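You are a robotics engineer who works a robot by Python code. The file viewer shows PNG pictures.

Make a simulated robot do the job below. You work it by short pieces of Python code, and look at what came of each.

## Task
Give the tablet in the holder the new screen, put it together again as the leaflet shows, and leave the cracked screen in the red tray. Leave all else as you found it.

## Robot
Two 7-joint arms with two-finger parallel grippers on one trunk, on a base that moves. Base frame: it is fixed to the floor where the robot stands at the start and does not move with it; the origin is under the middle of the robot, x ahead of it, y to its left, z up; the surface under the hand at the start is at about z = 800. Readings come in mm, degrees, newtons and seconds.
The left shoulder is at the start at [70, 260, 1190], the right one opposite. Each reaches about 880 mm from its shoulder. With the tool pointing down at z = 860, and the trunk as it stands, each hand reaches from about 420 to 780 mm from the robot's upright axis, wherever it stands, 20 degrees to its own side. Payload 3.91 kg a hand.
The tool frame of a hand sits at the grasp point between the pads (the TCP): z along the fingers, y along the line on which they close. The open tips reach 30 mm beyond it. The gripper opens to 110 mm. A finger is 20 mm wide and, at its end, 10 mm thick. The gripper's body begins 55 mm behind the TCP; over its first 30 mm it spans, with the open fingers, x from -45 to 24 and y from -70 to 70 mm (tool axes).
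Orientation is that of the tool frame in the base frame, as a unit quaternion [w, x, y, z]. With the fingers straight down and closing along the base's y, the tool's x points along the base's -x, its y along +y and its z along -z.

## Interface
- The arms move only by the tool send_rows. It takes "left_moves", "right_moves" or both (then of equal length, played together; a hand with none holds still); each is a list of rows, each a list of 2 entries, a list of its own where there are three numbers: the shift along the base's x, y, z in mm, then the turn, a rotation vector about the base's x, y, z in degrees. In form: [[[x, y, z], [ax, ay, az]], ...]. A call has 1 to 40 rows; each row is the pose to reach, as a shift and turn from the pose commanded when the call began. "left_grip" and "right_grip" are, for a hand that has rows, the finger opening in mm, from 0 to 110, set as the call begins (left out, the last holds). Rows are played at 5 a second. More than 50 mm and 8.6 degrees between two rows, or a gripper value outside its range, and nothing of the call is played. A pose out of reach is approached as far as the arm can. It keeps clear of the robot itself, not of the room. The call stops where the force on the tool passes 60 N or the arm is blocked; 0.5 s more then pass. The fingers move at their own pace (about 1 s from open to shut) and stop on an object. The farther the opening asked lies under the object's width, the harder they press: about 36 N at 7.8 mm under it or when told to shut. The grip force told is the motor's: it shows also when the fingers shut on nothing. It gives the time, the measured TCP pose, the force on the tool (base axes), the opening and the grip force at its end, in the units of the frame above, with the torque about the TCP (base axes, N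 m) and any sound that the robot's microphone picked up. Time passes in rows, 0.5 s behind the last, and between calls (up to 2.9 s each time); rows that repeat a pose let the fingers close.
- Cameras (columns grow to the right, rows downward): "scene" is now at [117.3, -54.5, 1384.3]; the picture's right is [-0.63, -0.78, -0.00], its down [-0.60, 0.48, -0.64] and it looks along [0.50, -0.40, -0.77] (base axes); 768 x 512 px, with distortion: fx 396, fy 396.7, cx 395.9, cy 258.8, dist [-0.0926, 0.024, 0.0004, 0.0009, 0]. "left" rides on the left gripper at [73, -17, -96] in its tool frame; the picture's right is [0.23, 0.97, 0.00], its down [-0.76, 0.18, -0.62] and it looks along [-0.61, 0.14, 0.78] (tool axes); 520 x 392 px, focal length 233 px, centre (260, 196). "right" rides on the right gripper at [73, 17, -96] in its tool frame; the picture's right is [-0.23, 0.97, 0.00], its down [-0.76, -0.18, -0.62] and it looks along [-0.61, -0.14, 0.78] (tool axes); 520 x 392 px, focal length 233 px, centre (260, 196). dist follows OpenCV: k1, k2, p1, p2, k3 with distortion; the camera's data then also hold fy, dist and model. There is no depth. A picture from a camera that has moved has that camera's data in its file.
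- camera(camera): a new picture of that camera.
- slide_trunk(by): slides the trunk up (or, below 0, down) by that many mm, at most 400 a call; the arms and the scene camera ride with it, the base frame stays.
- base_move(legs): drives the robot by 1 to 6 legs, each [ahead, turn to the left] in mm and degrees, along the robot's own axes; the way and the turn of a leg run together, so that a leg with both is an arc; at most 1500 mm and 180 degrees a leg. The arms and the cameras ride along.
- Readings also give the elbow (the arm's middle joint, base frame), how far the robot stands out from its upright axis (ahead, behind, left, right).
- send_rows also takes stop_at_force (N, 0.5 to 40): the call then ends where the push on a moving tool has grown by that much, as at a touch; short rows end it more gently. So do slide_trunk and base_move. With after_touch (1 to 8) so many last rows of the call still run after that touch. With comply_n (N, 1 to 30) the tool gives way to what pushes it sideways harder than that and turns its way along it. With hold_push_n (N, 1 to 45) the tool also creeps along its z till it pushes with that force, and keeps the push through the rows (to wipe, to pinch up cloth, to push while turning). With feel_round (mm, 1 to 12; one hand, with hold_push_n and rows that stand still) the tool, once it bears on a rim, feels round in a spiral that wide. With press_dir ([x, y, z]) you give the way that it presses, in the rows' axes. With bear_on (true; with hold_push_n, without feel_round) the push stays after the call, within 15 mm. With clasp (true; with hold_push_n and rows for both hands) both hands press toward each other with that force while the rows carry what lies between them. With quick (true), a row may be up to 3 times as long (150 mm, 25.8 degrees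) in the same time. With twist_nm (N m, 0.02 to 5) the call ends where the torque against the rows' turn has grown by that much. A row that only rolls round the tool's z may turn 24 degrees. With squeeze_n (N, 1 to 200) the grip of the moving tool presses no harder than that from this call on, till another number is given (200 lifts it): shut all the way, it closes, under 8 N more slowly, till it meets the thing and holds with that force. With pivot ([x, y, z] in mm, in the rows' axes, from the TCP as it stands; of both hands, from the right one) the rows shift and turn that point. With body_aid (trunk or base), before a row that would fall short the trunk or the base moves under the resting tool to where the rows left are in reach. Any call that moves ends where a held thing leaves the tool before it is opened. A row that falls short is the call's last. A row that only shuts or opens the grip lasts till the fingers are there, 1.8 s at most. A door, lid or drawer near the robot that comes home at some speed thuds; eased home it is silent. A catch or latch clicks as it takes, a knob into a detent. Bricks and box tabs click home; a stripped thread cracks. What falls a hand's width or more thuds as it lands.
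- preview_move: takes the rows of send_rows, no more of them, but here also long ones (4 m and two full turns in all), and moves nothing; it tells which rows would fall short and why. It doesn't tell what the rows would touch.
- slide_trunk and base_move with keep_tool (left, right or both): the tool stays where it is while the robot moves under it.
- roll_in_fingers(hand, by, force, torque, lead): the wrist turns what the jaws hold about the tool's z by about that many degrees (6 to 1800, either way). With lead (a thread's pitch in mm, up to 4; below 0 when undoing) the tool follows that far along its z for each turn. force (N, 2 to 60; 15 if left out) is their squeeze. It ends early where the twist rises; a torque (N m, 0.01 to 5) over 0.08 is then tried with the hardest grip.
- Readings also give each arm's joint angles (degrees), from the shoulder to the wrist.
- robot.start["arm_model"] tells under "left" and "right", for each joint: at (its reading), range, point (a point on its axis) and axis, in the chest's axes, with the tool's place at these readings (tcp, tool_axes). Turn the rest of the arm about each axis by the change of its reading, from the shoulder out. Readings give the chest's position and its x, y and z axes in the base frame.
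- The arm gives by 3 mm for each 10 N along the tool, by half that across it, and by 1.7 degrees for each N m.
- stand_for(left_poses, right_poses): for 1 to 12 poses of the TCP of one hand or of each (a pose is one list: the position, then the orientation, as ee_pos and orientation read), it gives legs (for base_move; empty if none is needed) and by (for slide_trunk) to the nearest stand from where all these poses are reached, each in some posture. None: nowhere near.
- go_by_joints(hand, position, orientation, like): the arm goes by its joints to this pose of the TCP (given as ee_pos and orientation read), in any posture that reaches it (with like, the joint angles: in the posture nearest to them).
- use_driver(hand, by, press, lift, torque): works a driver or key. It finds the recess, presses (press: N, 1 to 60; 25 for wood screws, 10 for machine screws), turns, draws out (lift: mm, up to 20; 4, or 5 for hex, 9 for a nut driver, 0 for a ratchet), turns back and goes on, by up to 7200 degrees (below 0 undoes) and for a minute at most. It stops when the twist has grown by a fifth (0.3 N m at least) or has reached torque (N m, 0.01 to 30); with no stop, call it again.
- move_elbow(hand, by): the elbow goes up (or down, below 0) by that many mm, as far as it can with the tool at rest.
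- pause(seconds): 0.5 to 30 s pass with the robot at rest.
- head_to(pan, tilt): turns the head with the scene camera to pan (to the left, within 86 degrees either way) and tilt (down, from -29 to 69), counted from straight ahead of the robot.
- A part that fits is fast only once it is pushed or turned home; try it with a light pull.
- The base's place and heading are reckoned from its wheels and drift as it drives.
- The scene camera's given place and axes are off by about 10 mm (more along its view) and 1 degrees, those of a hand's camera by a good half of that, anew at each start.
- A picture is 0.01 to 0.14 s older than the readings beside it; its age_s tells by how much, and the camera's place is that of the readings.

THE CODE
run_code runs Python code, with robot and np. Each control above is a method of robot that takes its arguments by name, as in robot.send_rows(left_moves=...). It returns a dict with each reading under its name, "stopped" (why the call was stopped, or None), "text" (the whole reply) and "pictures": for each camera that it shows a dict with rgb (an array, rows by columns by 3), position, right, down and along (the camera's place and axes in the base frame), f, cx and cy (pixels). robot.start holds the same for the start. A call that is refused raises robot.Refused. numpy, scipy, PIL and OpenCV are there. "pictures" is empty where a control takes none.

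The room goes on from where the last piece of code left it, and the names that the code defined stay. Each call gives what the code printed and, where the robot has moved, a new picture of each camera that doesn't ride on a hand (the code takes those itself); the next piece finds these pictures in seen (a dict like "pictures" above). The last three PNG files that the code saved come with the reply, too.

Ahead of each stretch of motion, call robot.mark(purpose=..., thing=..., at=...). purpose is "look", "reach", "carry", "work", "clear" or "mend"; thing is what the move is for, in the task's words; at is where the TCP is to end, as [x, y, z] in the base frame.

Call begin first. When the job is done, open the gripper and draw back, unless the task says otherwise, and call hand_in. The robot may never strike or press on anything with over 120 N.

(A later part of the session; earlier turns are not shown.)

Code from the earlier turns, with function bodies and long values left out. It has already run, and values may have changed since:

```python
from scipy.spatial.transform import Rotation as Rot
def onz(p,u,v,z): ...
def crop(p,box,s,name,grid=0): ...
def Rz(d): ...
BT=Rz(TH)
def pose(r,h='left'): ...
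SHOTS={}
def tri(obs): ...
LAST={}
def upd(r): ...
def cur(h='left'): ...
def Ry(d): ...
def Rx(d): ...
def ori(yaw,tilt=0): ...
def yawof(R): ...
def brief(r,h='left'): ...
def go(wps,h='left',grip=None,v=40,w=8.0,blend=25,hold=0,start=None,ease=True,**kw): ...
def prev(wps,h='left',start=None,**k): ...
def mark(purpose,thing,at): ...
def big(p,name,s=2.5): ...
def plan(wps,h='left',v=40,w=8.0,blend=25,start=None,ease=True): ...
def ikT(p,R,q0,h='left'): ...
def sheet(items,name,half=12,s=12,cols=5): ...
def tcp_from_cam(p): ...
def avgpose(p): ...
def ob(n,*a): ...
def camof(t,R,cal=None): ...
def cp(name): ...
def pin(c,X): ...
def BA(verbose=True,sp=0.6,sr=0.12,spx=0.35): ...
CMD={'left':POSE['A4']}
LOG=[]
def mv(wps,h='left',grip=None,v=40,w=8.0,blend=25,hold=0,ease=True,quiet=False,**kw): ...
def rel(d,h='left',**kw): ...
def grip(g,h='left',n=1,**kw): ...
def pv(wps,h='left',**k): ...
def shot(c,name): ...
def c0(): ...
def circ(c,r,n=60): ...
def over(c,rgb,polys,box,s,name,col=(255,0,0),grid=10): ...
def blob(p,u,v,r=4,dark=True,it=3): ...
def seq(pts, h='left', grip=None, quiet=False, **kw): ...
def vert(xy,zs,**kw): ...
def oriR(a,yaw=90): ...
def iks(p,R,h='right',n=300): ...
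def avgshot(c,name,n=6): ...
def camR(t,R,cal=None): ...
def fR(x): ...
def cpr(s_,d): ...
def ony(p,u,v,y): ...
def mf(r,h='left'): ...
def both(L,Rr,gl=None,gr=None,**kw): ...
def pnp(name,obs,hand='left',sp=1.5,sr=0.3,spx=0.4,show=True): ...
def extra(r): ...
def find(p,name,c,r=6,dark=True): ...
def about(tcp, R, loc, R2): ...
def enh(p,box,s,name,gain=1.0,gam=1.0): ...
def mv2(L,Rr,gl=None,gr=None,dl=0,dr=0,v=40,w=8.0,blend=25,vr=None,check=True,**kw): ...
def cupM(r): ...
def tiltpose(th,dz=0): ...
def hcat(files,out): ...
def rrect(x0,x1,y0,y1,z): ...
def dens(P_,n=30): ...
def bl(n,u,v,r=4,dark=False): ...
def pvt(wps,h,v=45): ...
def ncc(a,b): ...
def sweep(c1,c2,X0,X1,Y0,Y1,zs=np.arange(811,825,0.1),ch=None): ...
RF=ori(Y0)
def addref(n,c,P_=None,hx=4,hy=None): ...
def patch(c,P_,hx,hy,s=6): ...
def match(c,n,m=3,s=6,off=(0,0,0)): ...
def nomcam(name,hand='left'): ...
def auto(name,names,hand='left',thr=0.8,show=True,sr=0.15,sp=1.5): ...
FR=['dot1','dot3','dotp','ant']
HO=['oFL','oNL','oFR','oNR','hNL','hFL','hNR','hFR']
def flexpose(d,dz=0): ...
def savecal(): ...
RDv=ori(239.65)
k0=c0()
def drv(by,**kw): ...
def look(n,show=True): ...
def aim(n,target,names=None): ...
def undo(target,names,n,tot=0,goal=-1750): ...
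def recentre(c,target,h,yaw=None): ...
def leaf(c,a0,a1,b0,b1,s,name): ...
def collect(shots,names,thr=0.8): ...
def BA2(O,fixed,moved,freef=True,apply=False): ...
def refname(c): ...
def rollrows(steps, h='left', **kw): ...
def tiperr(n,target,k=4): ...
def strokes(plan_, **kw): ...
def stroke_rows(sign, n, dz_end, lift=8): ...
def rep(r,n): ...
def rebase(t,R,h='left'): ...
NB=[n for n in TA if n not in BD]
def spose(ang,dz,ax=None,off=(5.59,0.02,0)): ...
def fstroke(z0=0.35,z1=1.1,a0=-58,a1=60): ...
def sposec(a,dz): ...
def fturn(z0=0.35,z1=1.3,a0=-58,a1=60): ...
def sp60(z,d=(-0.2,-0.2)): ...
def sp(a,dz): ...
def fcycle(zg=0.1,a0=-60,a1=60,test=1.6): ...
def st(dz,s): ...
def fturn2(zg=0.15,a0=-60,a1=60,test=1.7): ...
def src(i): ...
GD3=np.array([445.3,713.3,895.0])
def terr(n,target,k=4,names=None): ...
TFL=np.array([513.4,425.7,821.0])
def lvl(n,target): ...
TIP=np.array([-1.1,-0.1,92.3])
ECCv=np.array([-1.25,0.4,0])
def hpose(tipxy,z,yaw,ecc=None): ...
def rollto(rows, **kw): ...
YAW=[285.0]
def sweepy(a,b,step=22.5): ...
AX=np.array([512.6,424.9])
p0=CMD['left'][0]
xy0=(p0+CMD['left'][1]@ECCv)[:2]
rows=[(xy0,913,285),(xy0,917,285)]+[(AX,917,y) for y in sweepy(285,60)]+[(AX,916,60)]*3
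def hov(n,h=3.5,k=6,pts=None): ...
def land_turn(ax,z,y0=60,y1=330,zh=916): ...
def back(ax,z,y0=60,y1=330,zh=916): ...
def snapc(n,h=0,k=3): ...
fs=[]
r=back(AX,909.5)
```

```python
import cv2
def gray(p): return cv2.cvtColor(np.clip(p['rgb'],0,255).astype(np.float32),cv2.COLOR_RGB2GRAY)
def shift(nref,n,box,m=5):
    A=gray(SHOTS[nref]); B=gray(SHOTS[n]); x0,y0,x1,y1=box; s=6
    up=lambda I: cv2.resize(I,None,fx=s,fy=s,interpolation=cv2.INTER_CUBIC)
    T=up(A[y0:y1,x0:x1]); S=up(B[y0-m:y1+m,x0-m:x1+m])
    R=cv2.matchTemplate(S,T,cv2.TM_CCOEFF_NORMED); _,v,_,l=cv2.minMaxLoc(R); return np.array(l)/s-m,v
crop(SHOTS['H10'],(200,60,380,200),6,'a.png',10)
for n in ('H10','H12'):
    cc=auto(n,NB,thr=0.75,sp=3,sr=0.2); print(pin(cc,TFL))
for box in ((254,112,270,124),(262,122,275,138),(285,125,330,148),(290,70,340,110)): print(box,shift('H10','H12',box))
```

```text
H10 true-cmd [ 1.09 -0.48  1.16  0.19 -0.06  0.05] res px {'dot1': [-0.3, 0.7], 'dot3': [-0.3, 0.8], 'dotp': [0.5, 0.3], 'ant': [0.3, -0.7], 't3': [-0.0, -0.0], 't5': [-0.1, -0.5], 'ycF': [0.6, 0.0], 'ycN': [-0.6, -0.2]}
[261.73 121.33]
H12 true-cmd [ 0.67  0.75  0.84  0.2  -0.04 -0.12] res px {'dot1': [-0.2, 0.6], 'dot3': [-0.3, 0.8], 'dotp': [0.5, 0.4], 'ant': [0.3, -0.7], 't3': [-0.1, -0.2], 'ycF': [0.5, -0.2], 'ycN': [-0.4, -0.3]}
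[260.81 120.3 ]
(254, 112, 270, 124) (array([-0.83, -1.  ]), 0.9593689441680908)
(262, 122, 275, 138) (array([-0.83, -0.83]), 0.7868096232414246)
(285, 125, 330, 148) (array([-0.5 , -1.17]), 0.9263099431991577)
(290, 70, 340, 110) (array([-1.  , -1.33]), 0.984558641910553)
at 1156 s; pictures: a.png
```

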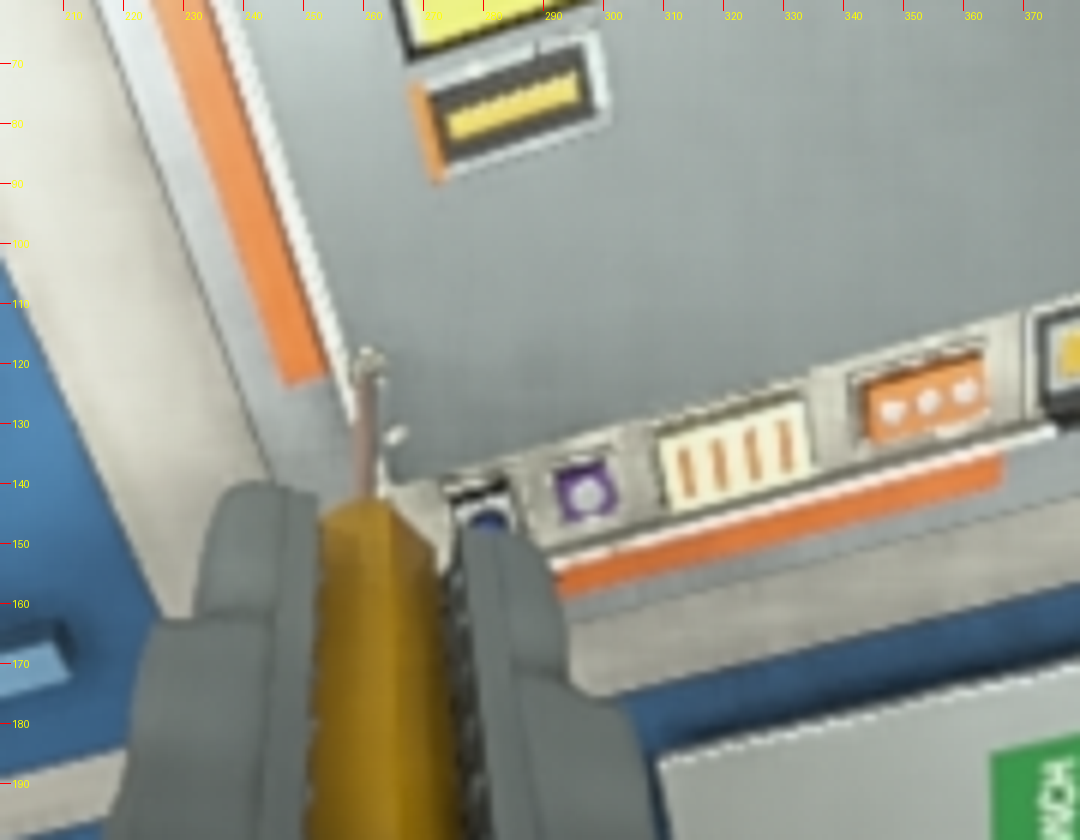

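```python
def aimfix(n,target,bias,h=3.5,names=None,k=3,new=True):
    if new: avgshot('left',n,k)
    cc=auto(n,names or NB,thr=0.75,show=False,sp=3,sr=0.2); px=pin(cc,target)+bias
    d=CMD['left'][1]@(onz(k0,px[0],px[1],TIP[2]+h)-TIP); print('  aim',n,'head px',px,'move',d[:2]); return d[:2]
def land_turn(ax,z,dr=(0,0),y0=60,y1=330,zh=916,**kw):
    dr=np.array(dr,float)
    rows=[(ax,zh-(zh-z)*f,y0) for f in (0.35,0.75,1.0)]+[(ax+dr*(y-y0)/(y1-y0),z,y) for y in sweepy(y0,y1)]+[(ax+dr,z,y1)]*5
    r=rollto(rows,**kw); F=mf(r); print('end F',F,'M',BT.T@np.array(r['left_ft_torque']),'level',z+F[2]/2.5 if F is not None else None,'q',r['left_joint angles'][:3],r['stopped'],r.get('heard')); return r
def back(ax,z,dr=(0,0),y0=60,y1=330,zh=916):
    dr=np.array(dr,float)
    rows=[(ax+dr,(z+zh)/2+0.5,y1),(ax+dr,zh+1,y1)]+[(ax+dr*(y-y0)/(y1-y0),zh+1,y) for y in sweepy(y1,y0)]+[(ax,zh,y0)]*3
    return rollto(rows)
bFL=np.array([-1.1,-0.9]); DR=np.array([-0.7,1.7]); fs=[]
AX=AX+aimfix('H12',TFL,bFL,new=False)
r=land_turn(AX,909.5,DR); fs.append(snapc('H13'))
r=back(AX,909.5,DR); fs.append(snapc('H14',3.5))
d=aimfix('H14',TFL,bFL,new=False)
if np.hypot(*d)<2:
    AX=AX+d; r=land_turn(AX,909.5,DR); fs.append(snapc('H15'))
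hcat(fs,'a.png')
```

```text
aim H12 head px [259.71 119.4 ] move [ 0.38 -0.97]
end F [-0.35  0.48  7.47] M [0.09 0.01 0.02] level 912.488 q [80.6, 45.3, -101.9] None None
H13 camTCP-cmd [ 0.42 -0.24  0.12] [ 0.14 -0.38  0.21]
H14 camTCP-cmd [ 0.83  0.76 -1.08] [0.11 0.06 0.5 ]
  aim H14 head px [261.48 120.84] move [-0.71  0.71]
end F [ 1.09 -0.14  8.02] M [-0.   -0.11  0.03] level 912.708 q [80.1, 45.3, -101.6] None None
H15 camTCP-cmd [ 0.86 -1.79  0.2 ] [ 0.19 -0.37  0.41]
at 1168 s; pictures: scene, a.png
```

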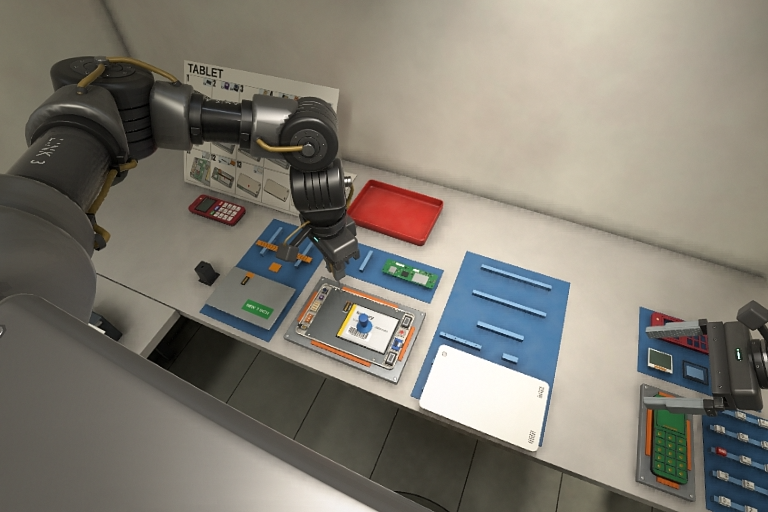

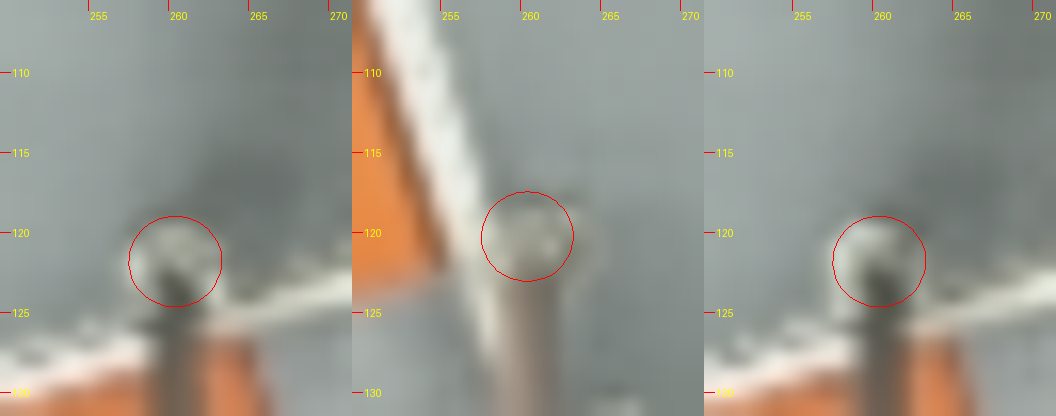

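```python
TNR=np.array([403.5,305.8,820.3])
mark('work','screw',(403,305.6,916))
a0=AX+DR; AXN=np.array([402.7,305.2])
path=[(a0,913.5),(a0,919),(a0+[-12,-1],926),((470,423),930),((438,418),930),((414,400),930),((404,368),929),((402.7,338),927),((402.7,317),924),((402.7,308),920.5),(AXN,918),(AXN,916.5)]
rows=[(np.array(p,float),z,330) for p,z in path[:2]]
# turning while travelling: plain rows allow 8.6 degrees
W=[(hpose(a0,921,330)[0],ori(330)),(hpose((470,423),931,0)[0],ori(270)),(hpose((420,410),931,0)[0],ori(200)),(hpose((403,350),929,0)[0],ori(130)),hpose(AXN,922,62),hpose(AXN,916,60)]
print(pvt(W,'left'))
r=rollto(rows)
r=mv(W[1:],v=40,w=8.4,blend=10,hold=2); YAW[0]=60.
hov('H16'); cc=auto('H16',NB,sp=3,sr=0.2); print(pin(cc,TNR))
```

```text
every row is in reach
t=1175.6 left T=[402.18 303.58 914.8 ] yaw=60.4 z=[-0.002, 0.005, -1.0] F=[0.24 0.16 0.2 ] M=[0.01, -0.02, 0.03] w=13.5 gf=35.8 q=[85.7, 26.5, -115.2, 126.5, -70.3, -18.8, -109.6] stop=None
   left joints allow a turn about the tool's z of: [60.0, -280.0]
   meas-cmd [-0.24 -0.34 -1.2 ] [0.3  0.13 0.4 ]
H16 camTCP-cmd [-0.2   0.77 -1.76] [0.48 0.18 0.56]
H16 true-cmd [ 0.98  2.22 -2.11 -0.08  0.07 -0.24] res px {'t1': [-0.1, -0.1], 'ycF': [0.3, -0.1], 't6': [-0.6, -0.2], 'spF': [-0.1, -0.1], 'spN': [0.5, 0.5]}
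[260.55 119.96]
at 1176 s; pictures: scene, a.png
```

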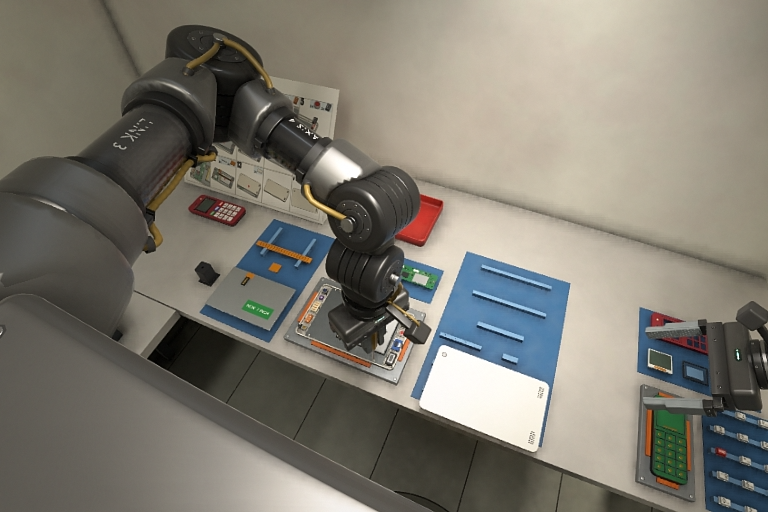

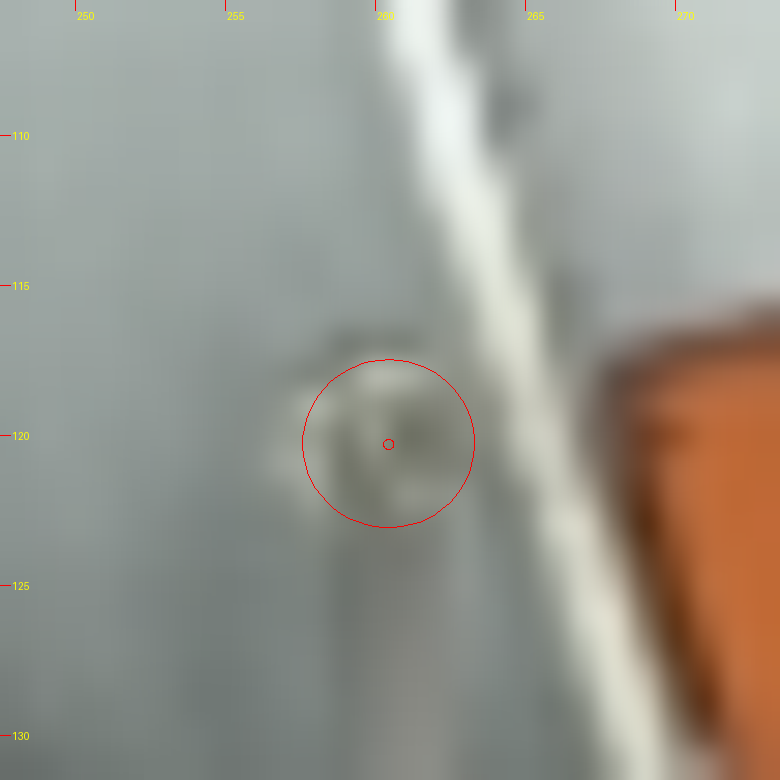

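```python
bNR=np.array([-0.65,0.3]); DRN=np.array([-0.4,1.0]); fs=[]
AXN=AXN+aimfix('H16',TNR,bNR,h=4,new=False)
r=land_turn(AXN,908.8,DRN); fs.append(snapc('H17'))
r=back(AXN,908.8,DRN); fs.append(snapc('H18',4))
d=aimfix('H18',TNR,bNR,h=4,new=False)
hcat(fs,'a.png')
```

```text
aim H16 head px [259.78 120.23] move [ 0.6  -0.06]
end F [-0.01 -0.82  6.59] M [-0.08  0.01 -0.01] level 911.4359999999999 q [86.4, 27.2, -115.7] None None
H17 camTCP-cmd [ 0.77 -1.65  0.68] [ 0.02 -0.31  0.59]
H18 camTCP-cmd [ 0.89  0.02 -1.07] [0.2  0.07 0.21]
  aim H18 head px [260.2  120.58] move [0.35 0.34]
at 1183 s; pictures: scene, a.png
```

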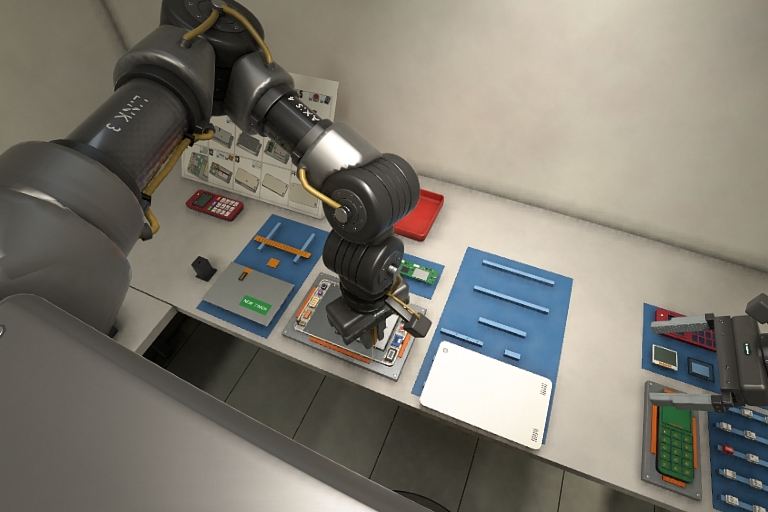

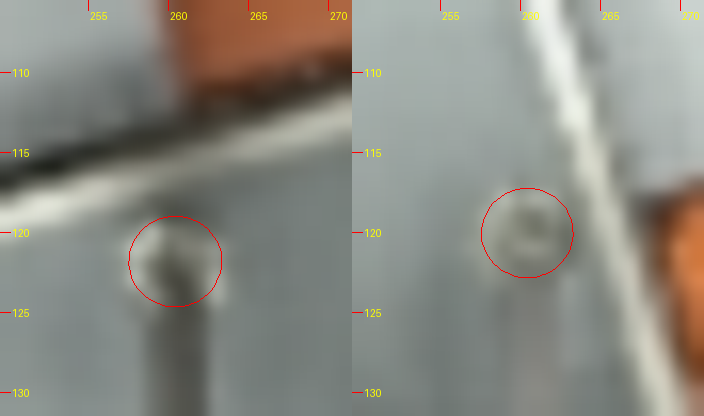

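```python
fs=[]
AXN=AXN+d*0.8
r=land_turn(AXN,908.8,DRN); fs.append(snapc('H19'))
r=back(AXN,908.8,DRN); fs.append(snapc('H20',4))
d=aimfix('H20',TNR,bNR,h=4,new=False)
if np.hypot(*d)<2:
    AXN=AXN+d*0.8; r=land_turn(AXN,908.8,DRN); fs.append(snapc('H21'))
hcat(fs,'a.png'); print(LAST['chest position'])
```

```text
end F [-0.07 -0.92  6.91] M [-0.08 -0.03  0.01] level 911.564 q [86.3, 27.4, -114.7] None None
H19 camTCP-cmd [1.34 0.21 1.78] [ 0.02 -0.31  0.71]
H20 camTCP-cmd [ 1.37  0.08 -2.11] [0.16 0.28 0.36]
  aim H20 head px [261.13 120.03] move [-0.58  0.12]
end F [ 0.26 -0.56  6.75] M [-0.05 -0.02  0.  ] level 911.5 q [86.6, 27.6, -114.1] None None
H21 camTCP-cmd [ 0.98 -0.47  1.84] [ 0.06 -0.29  0.34]
[128.8, -1.3, 1289.1]
at 1195 s; pictures: scene, a.png
```

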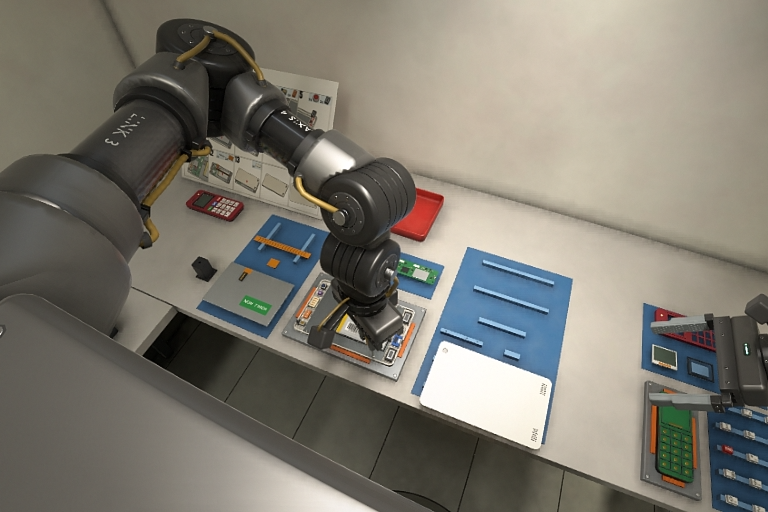

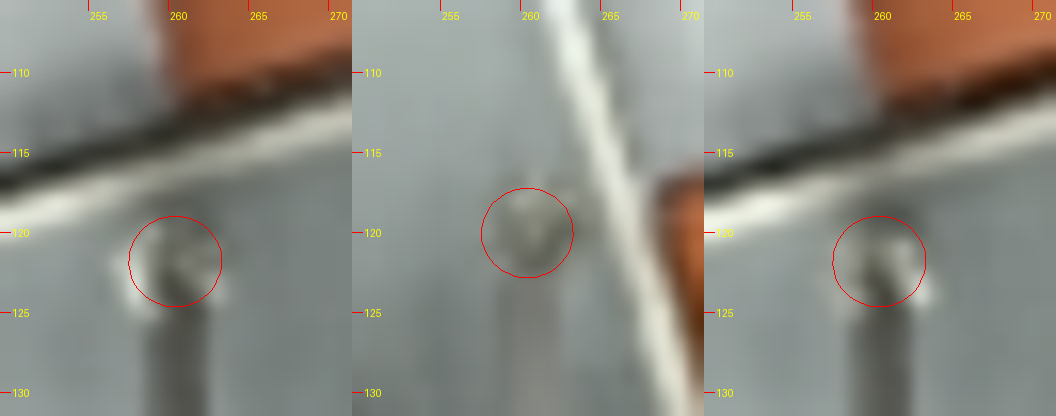

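```python
a0=AXN+DRN
mark('carry','screwdriver',GD3)
r=rollto([(a0,913,330),(a0,918,330),(a0,924,330)])
W=[((403,380,940),ori(315)),((425,560,960),ori(275)),((444,700,962),ori(242)),((445.3,713.3,950),RDv),((445.3,713.3,940),RDv)]
r=mv(W,v=42,blend=10,hold=3)
p=avgshot('left','H22',6); crop(p,(235,90,290,150),14,'t1.png',5); crop(SHOTS['G1'],(235,90,290,150),14,'t2.png',5); hcat(['t1.png','t2.png'],'a.png')
print(SHOTS['G1']['cmd'][0], shift('G1','H22',(238,84,256,112)), shift('G1','H22',(266,80,284,125)))
```

```text
t=1199.3 left T=[443.47 713.84 939.9 ] yaw=240.2 z=[0.006, -0.002, -1.0] F=[ 0.71 -0.04 -0.1 ] M=[0.02, 0.01, -0.04] w=13.5 gf=35.8 q=[95.8, 78.5, -116.4, 92.3, -68.8, 0.4, -13.8] stop=None
   left joints allow a turn about the tool's z of: [160.0, -180.0]
   meas-cmd [-1.83  0.54 -0.1 ] [-0.12 -0.32  0.52]
H22 camTCP-cmd [-0.13  0.37 -2.19] [-0.22 -0.46  0.57]
[445.  713.3 940. ] (array([-0.83, -0.17]), 0.9978175163269043) (array([-1.  , -0.17]), 0.9960273504257202)
at 1199 s; pictures: scene, a.png
```

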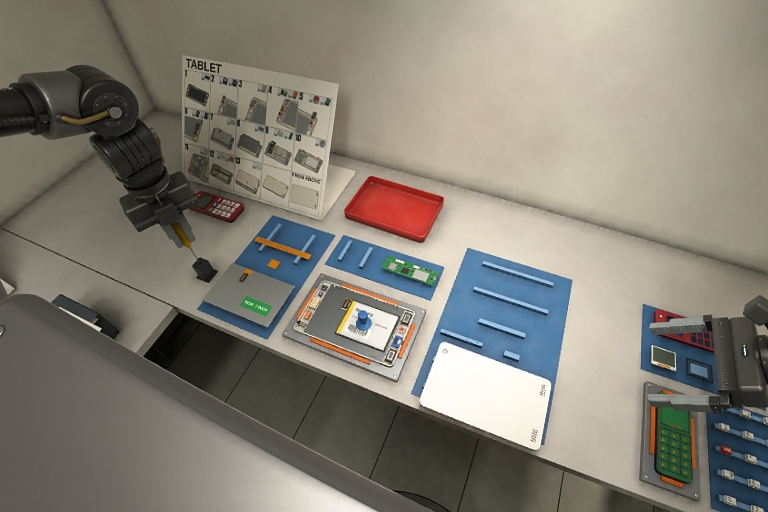

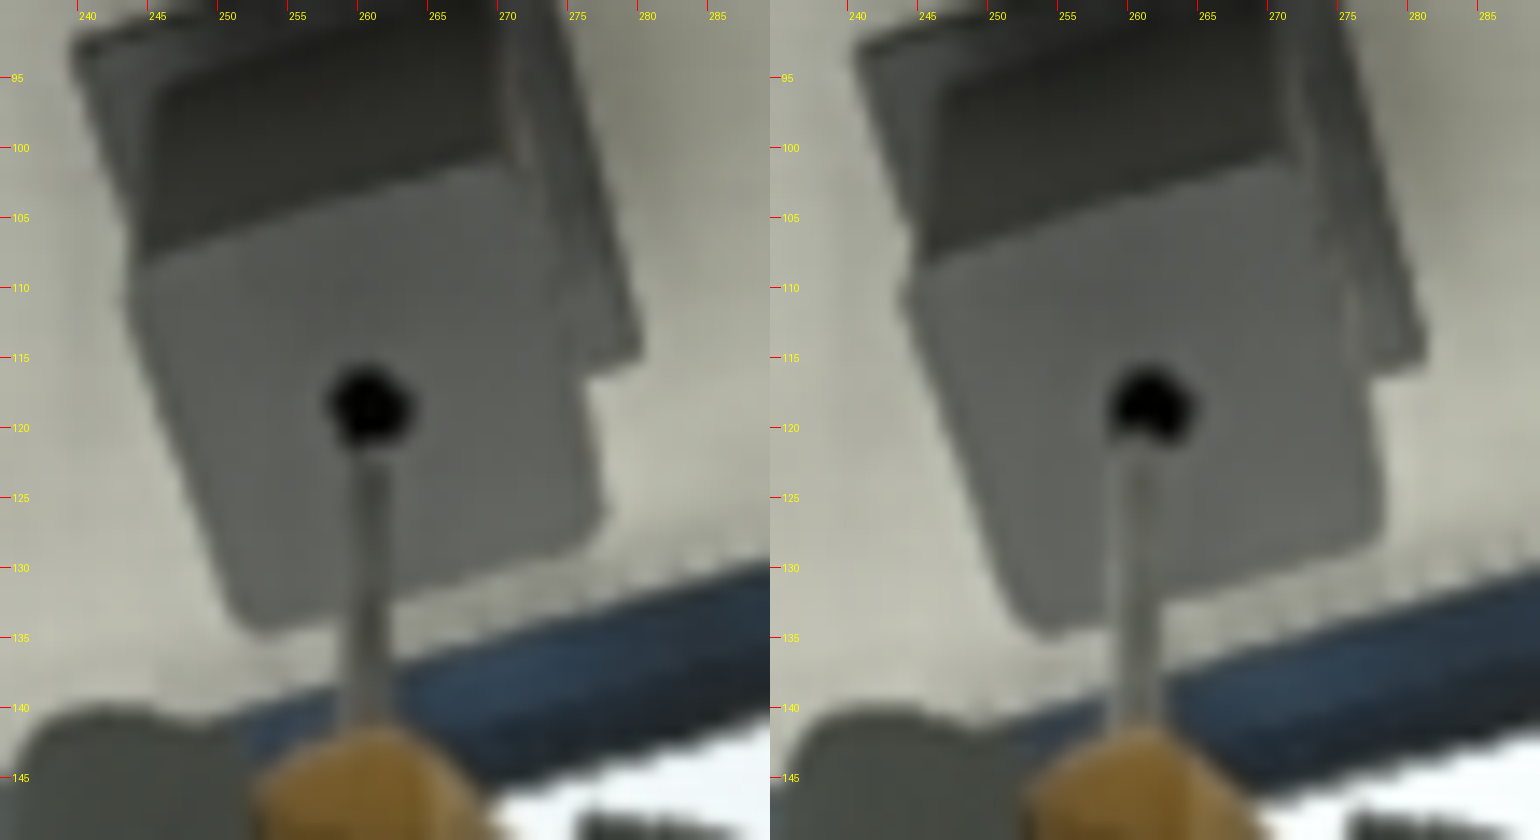

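```python
p0,Rc=CMD['left']; Rd=Rot.from_rotvec(np.radians([-0.15,-0.36,0.48])).as_matrix()@Rc
CMD['left']=(p0,Rd)
pe=p0+Rd@TIP-RDv@TIP; print(pe)
GD4=np.array([pe[0],pe[1],895.4])
r=mv([((GD4[0],GD4[1],935),RDv),(GD4,RDv)],v=14,blend=1,hold=1)
F=BT.T@np.array(r['left_ft_force'])
if np.linalg.norm(F)<5:
    mark('clear','screwdriver',(GD4[0],GD4[1],968))
    grip(30)
    r=mv([((GD4[0],GD4[1],970),RDv)],v=30,quiet=True)
    mark('reach','screw',(512.6,419.9,856))
    r=mv([((470,620,965),ori(250)),((508,440,900),ori(268)),((512.6,419.9,875),RF),((512.6,419.9,856),RF)],grip=9,v=42,blend=15,hold=3)
    b=avgshot('left','H23',4); c=auto('H23',NB); print(c['tcp'])
    polys=[circ([513.4,425.7,822.0],2.5),circ([513.4,425.7,820.1],2.5),circ([513.6,437.8,819.3],1.0)]
    over(c,c['rgb'],polys,(230,115,300,175),14,'a.png')
```

```text
[445.89 713.06 940.  ]
t=1200.7 left T=[446.28 715.12 895.6 ] yaw=239.7 z=[-0.004, 0.001, -1.0] F=[-0.04 -0.2   0.4 ] M=[0.05, -0.03, 0.01] w=13.5 gf=36.0 q=[88.8, 75.5, -117.8, 88.8, -61.3, 0.2, -14.5] stop=None
   left joints allow a turn about the tool's z of: [160.0, -190.0]
   meas-cmd [0.39 2.06 0.2 ] [0.08 0.21 0.05]
t=1201.3 left T=[446.41 715.29 895.4 ] yaw=239.5 z=[-0.006, 0.0, -1.0] F=[ 0.2  -0.04  0.  ] M=[-0.02, 0.0, -0.03] w=30.1 gf=0.1 q=[88.7, 75.5, -117.8, 88.7, -61.2, 0.3, -14.8] stop=None
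   left joints allow a turn about the tool's z of: [160.0, -190.0]
t=1205.3 left T=[513.97 419.52 855.9 ] yaw=269.4 z=[-0.0, -0.002, -1.0] F=[-0.61 -0.49 -0.2 ] M=[0.03, -0.02, 0.0] w=8.3 gf=0.0 q=[78.5, 42.2, -108.2, 99.1, -65.4, -12.2, 57.5] stop=None
   left joints allow a turn about the tool's z of: [240.0, -120.0]
   meas-cmd [ 1.37 -0.38 -0.1 ] [-0.11  0.01 -0.28]
H23 camTCP-cmd [ 2.34 -1.34 -0.89] [-0.28  0.18 -0.18]
H23 true-cmd [ 2.4   0.42  1.15 -0.31 -0.13 -0.1 ] res px {'dot1': [0.4, -0.4], 'dot3': [0.7, -0.3], 'dotp': [-0.4, -0.9], 'ant': [-0.7, 1.8], 't3': [-0.5, -0.0], 't5': [-0.2, 0.4], 'ycF': [0.3, 0.6], 'ycN': [0.2, 0.1]}
[515.   420.32 857.15]
at 1205 s; pictures: scene, a.png
```

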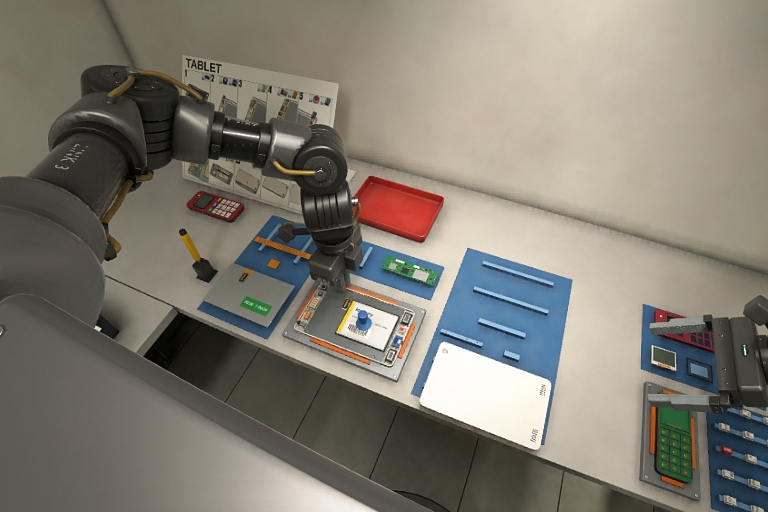

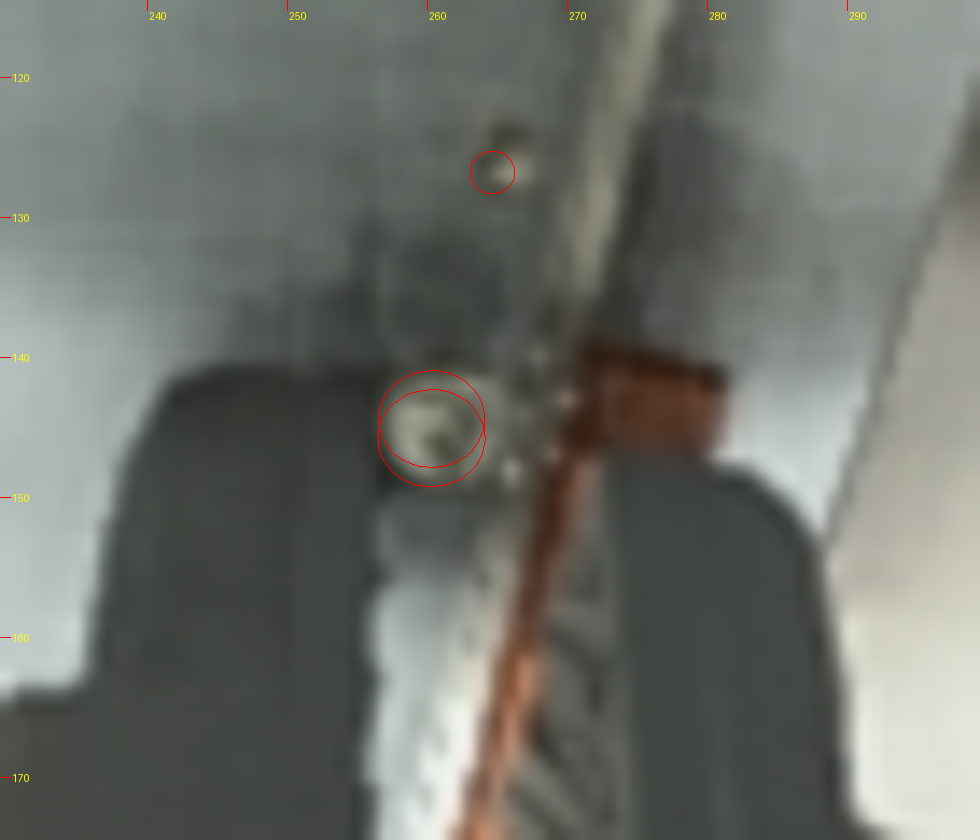

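```python
P=onz(k0,261.2,145.3,856-821.0); print('head in tool',P); d=RF@(P-np.array([5.6,0,P[2]])); print(d)
GS=np.array([512.6+d[0],419.9+d[1],849.0])
r=seq([(GS+[0,0,z],RF) for z in (5,3,1.5,0.5,0,0,0,0)],'left'); print(mf(r))
b=avgshot('left','H24',4); c=auto('H24',FR); print(c['tcp'])
over(k0,b['rgb'],[circ([5.6,0,29],2.5),circ([5.6,0,27],2.5)],(240,125,290,175),18,'a.png')
```

```text
head in tool [ 6.11 -1.26 35.  ]
[-1.26  0.52  0.  ]
t=1207.0 left T=[512.48 422.27 849.9 ] yaw=269.4 z=[-0.0, -0.004, -1.0] F=[ 0.29 -0.06  0.2 ] M=[0.01, -0.01, -0.03] w=8.3 gf=0.0 q=[77.7, 42.3, -108.3, 98.8, -64.7, -12.7, 57.0] stop=None
   left joints allow a turn about the tool's z of: [240.0, -120.0]
   meas-cmd [1.13 1.85 0.9 ] [-0.23  0.02 -0.28]
[ 0.22 -0.3   0.26]
H24 camTCP-cmd [ 0.93  0.26 -1.52] [-0.16  0.1  -0.12]
H24 true-cmd [ 1.48  0.63 -0.45  0.   -0.03 -0.07] res px {'dot1': [-0.0, -0.3], 'dot3': [0.3, -0.0], 'dotp': [0.2, -0.3], 'ant': [-0.6, 2.4]}
[512.82 421.05 848.55]
at 1207 s; pictures: scene, a.png
```

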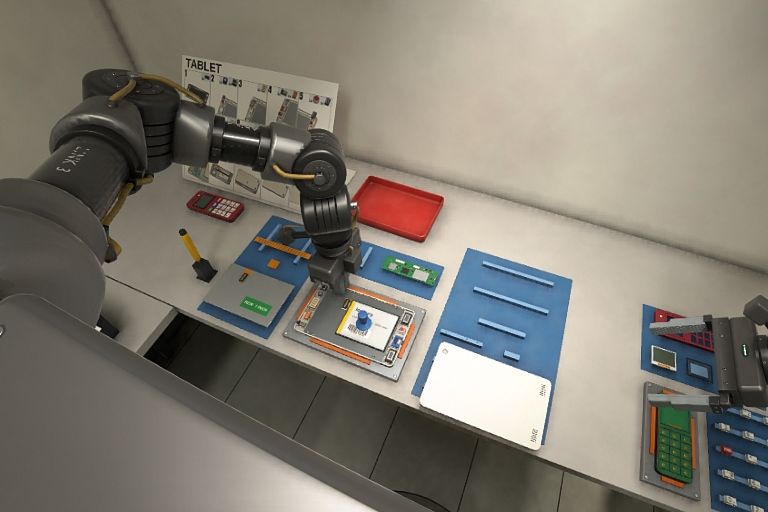

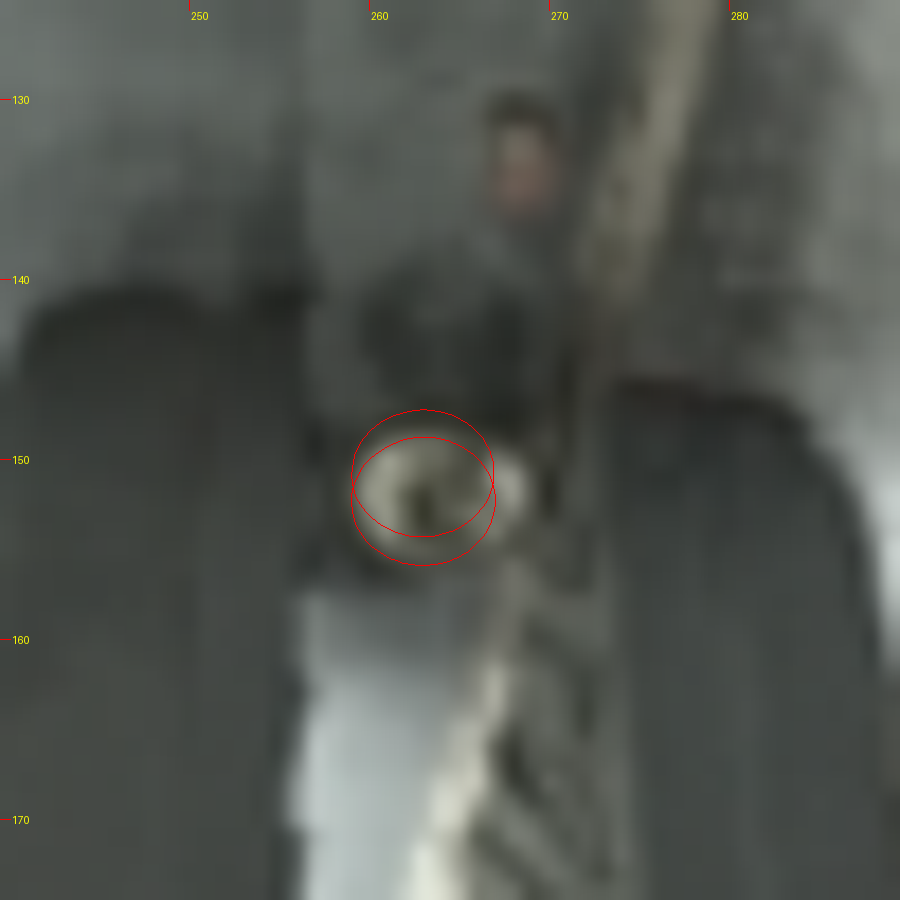

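```python
GS=GS+[0.4,0,-0.1]
r=seq([(GS,RF)]*5,'left',grip=0,squeeze_n=20); print(mf(r))
b=avgshot('left','H25',4); c25=auto('H25',FR); print(c25['tcp'])
mark('carry','screw',[610,365,846])
r=seq([(GS+[0,0,z],RF) for z in (0.8,1.8,3,3,3,3)],'left'); print(mf(r))
b=avgshot('left','H26',4); c=auto('H26',FR); print(c['tcp'])
fs=[]
for n in ('H25','H26'): enh(SHOTS[n],(240,125,290,175),16,n+'.png',1.6); fs.append(n+'.png')
hcat(fs,'a.png')
```

```text
t=1208.6 left T=[510.57 420.4  849.7 ] yaw=269.4 z=[0.002, -0.004, -1.0] F=[0.35 0.24 0.2 ] M=[-0.0, -0.01, 0.03] w=4.6 gf=22.7 q=[77.6, 42.3, -108.3, 98.7, -64.6, -12.7, 56.8] stop=None
   left joints allow a turn about the tool's z of: [240.0, -120.0]
   meas-cmd [-1.17 -0.02  0.8 ] [-0.24 -0.09 -0.28]
[ 0.67 -0.72  0.31]
H25 camTCP-cmd [ 2.44 -0.74 -0.26] [-0.28  0.06 -0.15]
H25 true-cmd [ 1.81  0.57 -0.45  0.   -0.05 -0.12] res px {'dot1': [0.0, -0.2], 'dot3': [0.2, -0.3], 'dotp': [0.2, -0.2], 'ant': [-0.5, 2.3]}
[513.55 420.99 848.45]
t=1209.9 left T=[512.36 419.64 851.6 ] yaw=269.4 z=[0.002, -0.004, -1.0] F=[ 2.77  0.06 -0.9 ] M=[0.0, 0.0, 0.01] w=4.6 gf=22.2 q=[77.8, 42.4, -108.2, 99.2, -64.9, -12.8, 57.2] stop=None
   left joints allow a turn about the tool's z of: [240.0, -120.0]
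   meas-cmd [ 0.62 -0.78 -0.3 ] [-0.24 -0.09 -0.28]
[ 1.76  0.98 -1.52]
H26 camTCP-cmd [ 1.35 -1.05 -1.71] [-0.37 -0.08 -0.19]
H26 true-cmd [ 1.86  0.63 -1.98 -0.   -0.03  0.01] res px {'dot1': [0.0, -0.0], 'dot3': [0.2, -0.1], 'dotp': [0.2, -0.6], 'ant': [-0.5, 2.2]}
[513.6  421.05 849.92]
at 1210 s; pictures: scene, a.png
```

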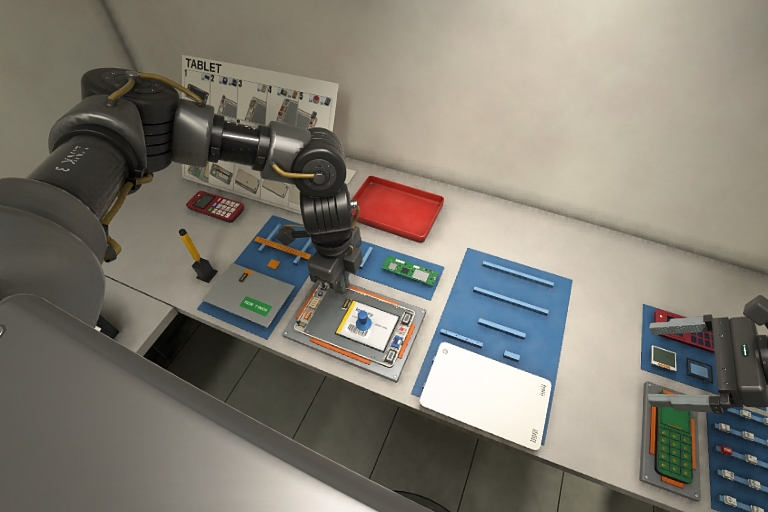

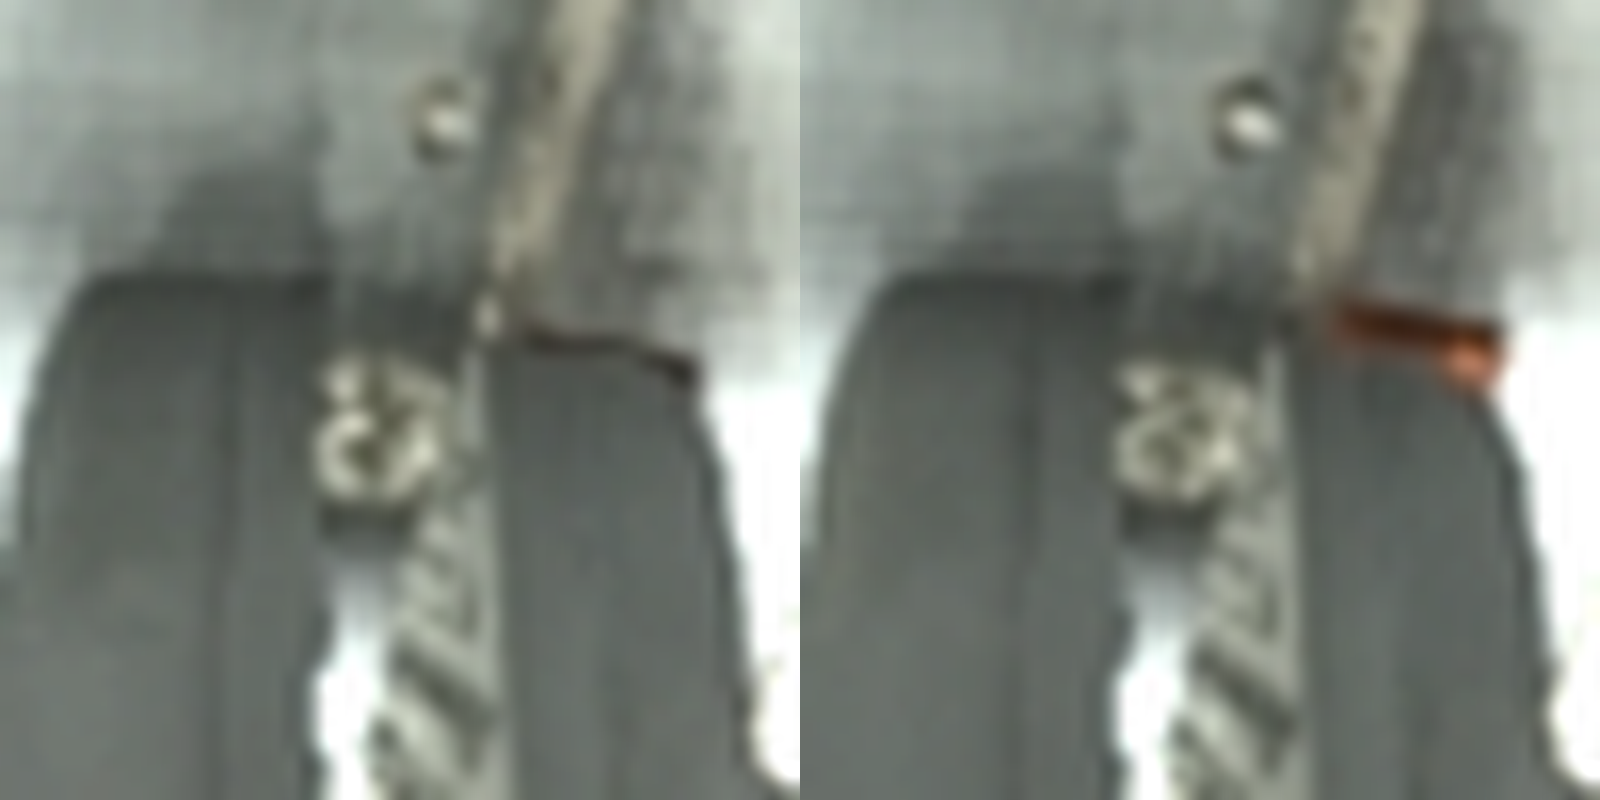

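```python
r=seq([(GS+[0.3,0,z],RF) for z in (1.8,0.8,0.5,0.5,0.5)],'left'); print(mf(r))
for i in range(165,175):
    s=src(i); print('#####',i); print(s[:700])
i0=max(i for i,(cm,l) in enumerate(LOG) if abs(cm[0][0]-605)<1 and abs(cm[0][2]-848)<0.1)
for cm,l in LOG[i0-14:i0+1]: print(np.round(cm[0],1),l['clock'],'L',l.get('left_mean force'),l.get('left_ft_force'),'R',l.get('right_ft_force'),l.get('heard'))
```

```text
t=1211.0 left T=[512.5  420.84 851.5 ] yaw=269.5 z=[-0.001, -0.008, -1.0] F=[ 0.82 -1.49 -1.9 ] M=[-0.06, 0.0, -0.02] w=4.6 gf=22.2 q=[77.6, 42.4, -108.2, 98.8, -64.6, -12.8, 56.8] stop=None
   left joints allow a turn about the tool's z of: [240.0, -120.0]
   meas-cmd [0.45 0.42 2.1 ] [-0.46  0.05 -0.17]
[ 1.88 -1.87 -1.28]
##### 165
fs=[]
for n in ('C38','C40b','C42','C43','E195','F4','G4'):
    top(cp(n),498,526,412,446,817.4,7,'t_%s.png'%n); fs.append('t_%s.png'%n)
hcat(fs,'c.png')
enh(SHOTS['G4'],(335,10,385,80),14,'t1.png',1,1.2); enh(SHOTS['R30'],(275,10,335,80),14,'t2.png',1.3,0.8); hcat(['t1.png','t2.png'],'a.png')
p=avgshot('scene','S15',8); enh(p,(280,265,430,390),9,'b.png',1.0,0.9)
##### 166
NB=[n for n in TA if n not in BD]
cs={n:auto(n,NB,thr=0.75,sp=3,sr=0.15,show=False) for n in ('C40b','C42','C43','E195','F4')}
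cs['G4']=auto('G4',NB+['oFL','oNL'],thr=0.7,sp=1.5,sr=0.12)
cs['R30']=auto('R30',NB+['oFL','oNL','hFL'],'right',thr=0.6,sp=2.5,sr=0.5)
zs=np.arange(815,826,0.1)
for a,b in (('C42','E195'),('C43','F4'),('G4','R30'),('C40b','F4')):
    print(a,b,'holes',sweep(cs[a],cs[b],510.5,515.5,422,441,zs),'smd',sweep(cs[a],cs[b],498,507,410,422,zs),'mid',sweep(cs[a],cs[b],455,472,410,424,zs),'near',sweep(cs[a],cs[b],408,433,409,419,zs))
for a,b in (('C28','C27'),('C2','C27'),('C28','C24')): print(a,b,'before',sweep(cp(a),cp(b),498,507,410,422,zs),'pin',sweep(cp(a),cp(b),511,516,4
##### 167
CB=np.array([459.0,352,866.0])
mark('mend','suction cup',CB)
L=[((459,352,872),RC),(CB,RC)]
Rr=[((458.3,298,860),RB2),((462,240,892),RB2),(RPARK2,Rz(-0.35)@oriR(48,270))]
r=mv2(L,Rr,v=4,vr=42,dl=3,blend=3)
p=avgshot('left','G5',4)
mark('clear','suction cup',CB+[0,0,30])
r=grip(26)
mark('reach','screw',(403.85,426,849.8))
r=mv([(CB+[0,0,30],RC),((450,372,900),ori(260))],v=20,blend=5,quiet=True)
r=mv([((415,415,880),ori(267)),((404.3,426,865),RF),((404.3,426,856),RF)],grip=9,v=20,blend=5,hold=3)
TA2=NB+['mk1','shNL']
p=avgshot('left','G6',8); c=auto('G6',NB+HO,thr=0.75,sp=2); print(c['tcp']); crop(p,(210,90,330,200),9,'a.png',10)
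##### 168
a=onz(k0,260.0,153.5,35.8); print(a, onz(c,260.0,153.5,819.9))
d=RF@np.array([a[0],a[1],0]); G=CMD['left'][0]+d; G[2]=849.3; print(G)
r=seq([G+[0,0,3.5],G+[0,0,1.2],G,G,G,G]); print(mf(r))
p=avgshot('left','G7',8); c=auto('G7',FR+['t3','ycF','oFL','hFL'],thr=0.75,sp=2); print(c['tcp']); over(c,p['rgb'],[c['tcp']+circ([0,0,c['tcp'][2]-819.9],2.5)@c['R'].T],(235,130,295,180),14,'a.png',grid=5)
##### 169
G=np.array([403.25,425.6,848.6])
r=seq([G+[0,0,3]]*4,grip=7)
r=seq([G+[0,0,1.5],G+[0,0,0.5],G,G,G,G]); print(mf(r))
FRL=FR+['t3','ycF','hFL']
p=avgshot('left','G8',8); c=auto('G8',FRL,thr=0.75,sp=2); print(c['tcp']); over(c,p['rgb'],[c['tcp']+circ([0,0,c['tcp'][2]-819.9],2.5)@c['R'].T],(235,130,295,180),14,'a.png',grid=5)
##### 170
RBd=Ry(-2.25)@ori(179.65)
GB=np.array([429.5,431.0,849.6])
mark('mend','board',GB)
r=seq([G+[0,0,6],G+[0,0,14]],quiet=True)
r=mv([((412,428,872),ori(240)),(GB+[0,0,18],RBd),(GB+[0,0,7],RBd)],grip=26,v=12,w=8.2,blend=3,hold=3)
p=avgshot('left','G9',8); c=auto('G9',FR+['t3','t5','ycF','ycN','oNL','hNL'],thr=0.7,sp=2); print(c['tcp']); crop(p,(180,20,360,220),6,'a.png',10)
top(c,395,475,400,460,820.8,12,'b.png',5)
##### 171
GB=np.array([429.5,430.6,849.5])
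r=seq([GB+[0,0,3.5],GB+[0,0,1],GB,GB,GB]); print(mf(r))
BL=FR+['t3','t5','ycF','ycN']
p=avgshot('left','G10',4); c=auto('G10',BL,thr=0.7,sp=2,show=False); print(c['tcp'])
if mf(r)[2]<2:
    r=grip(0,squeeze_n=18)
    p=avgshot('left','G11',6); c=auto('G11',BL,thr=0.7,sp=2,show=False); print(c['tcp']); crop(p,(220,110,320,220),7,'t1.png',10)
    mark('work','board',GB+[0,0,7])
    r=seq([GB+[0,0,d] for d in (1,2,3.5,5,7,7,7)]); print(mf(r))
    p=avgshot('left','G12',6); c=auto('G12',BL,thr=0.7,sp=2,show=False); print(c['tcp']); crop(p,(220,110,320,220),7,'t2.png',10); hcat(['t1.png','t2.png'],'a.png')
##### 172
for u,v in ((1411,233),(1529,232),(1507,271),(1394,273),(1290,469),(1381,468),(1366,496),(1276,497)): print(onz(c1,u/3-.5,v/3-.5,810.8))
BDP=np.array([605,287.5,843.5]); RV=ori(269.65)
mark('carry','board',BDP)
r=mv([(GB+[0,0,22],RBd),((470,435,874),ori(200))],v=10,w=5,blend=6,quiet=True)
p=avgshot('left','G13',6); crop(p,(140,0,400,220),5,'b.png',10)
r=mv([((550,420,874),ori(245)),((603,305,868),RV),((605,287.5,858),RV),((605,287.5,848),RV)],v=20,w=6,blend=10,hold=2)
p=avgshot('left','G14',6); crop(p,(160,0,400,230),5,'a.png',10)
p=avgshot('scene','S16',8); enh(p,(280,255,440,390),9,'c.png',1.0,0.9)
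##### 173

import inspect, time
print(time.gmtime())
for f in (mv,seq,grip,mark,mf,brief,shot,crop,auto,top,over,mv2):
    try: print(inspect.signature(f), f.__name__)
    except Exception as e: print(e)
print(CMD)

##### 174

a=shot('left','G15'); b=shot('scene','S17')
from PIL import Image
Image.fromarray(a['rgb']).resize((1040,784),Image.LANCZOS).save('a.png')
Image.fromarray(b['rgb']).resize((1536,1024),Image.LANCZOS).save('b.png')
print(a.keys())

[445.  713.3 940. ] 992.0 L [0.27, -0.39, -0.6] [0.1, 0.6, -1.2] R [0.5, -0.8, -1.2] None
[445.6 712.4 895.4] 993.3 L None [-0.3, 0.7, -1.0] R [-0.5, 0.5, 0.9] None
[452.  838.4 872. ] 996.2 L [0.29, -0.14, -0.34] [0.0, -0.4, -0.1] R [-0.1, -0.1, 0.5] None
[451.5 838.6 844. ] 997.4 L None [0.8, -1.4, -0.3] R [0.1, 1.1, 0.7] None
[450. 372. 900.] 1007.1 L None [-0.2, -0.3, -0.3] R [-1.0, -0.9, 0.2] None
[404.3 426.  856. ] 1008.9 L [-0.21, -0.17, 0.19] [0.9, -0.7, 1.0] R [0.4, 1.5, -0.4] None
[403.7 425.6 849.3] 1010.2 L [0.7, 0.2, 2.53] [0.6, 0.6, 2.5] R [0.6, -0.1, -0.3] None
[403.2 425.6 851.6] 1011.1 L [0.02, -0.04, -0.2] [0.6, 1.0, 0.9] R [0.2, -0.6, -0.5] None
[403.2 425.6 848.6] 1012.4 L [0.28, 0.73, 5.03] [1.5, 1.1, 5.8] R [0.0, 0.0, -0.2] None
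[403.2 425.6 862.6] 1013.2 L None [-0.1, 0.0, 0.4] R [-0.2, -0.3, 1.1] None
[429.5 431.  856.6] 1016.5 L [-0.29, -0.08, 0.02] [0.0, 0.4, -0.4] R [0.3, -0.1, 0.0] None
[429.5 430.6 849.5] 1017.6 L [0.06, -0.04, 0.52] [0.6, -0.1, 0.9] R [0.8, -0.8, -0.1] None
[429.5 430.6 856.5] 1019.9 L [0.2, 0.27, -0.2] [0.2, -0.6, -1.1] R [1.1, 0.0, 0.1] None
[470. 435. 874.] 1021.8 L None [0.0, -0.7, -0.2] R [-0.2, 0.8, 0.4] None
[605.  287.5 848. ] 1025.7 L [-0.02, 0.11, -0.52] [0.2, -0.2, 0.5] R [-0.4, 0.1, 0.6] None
at 1211 s; pictures: scene
```

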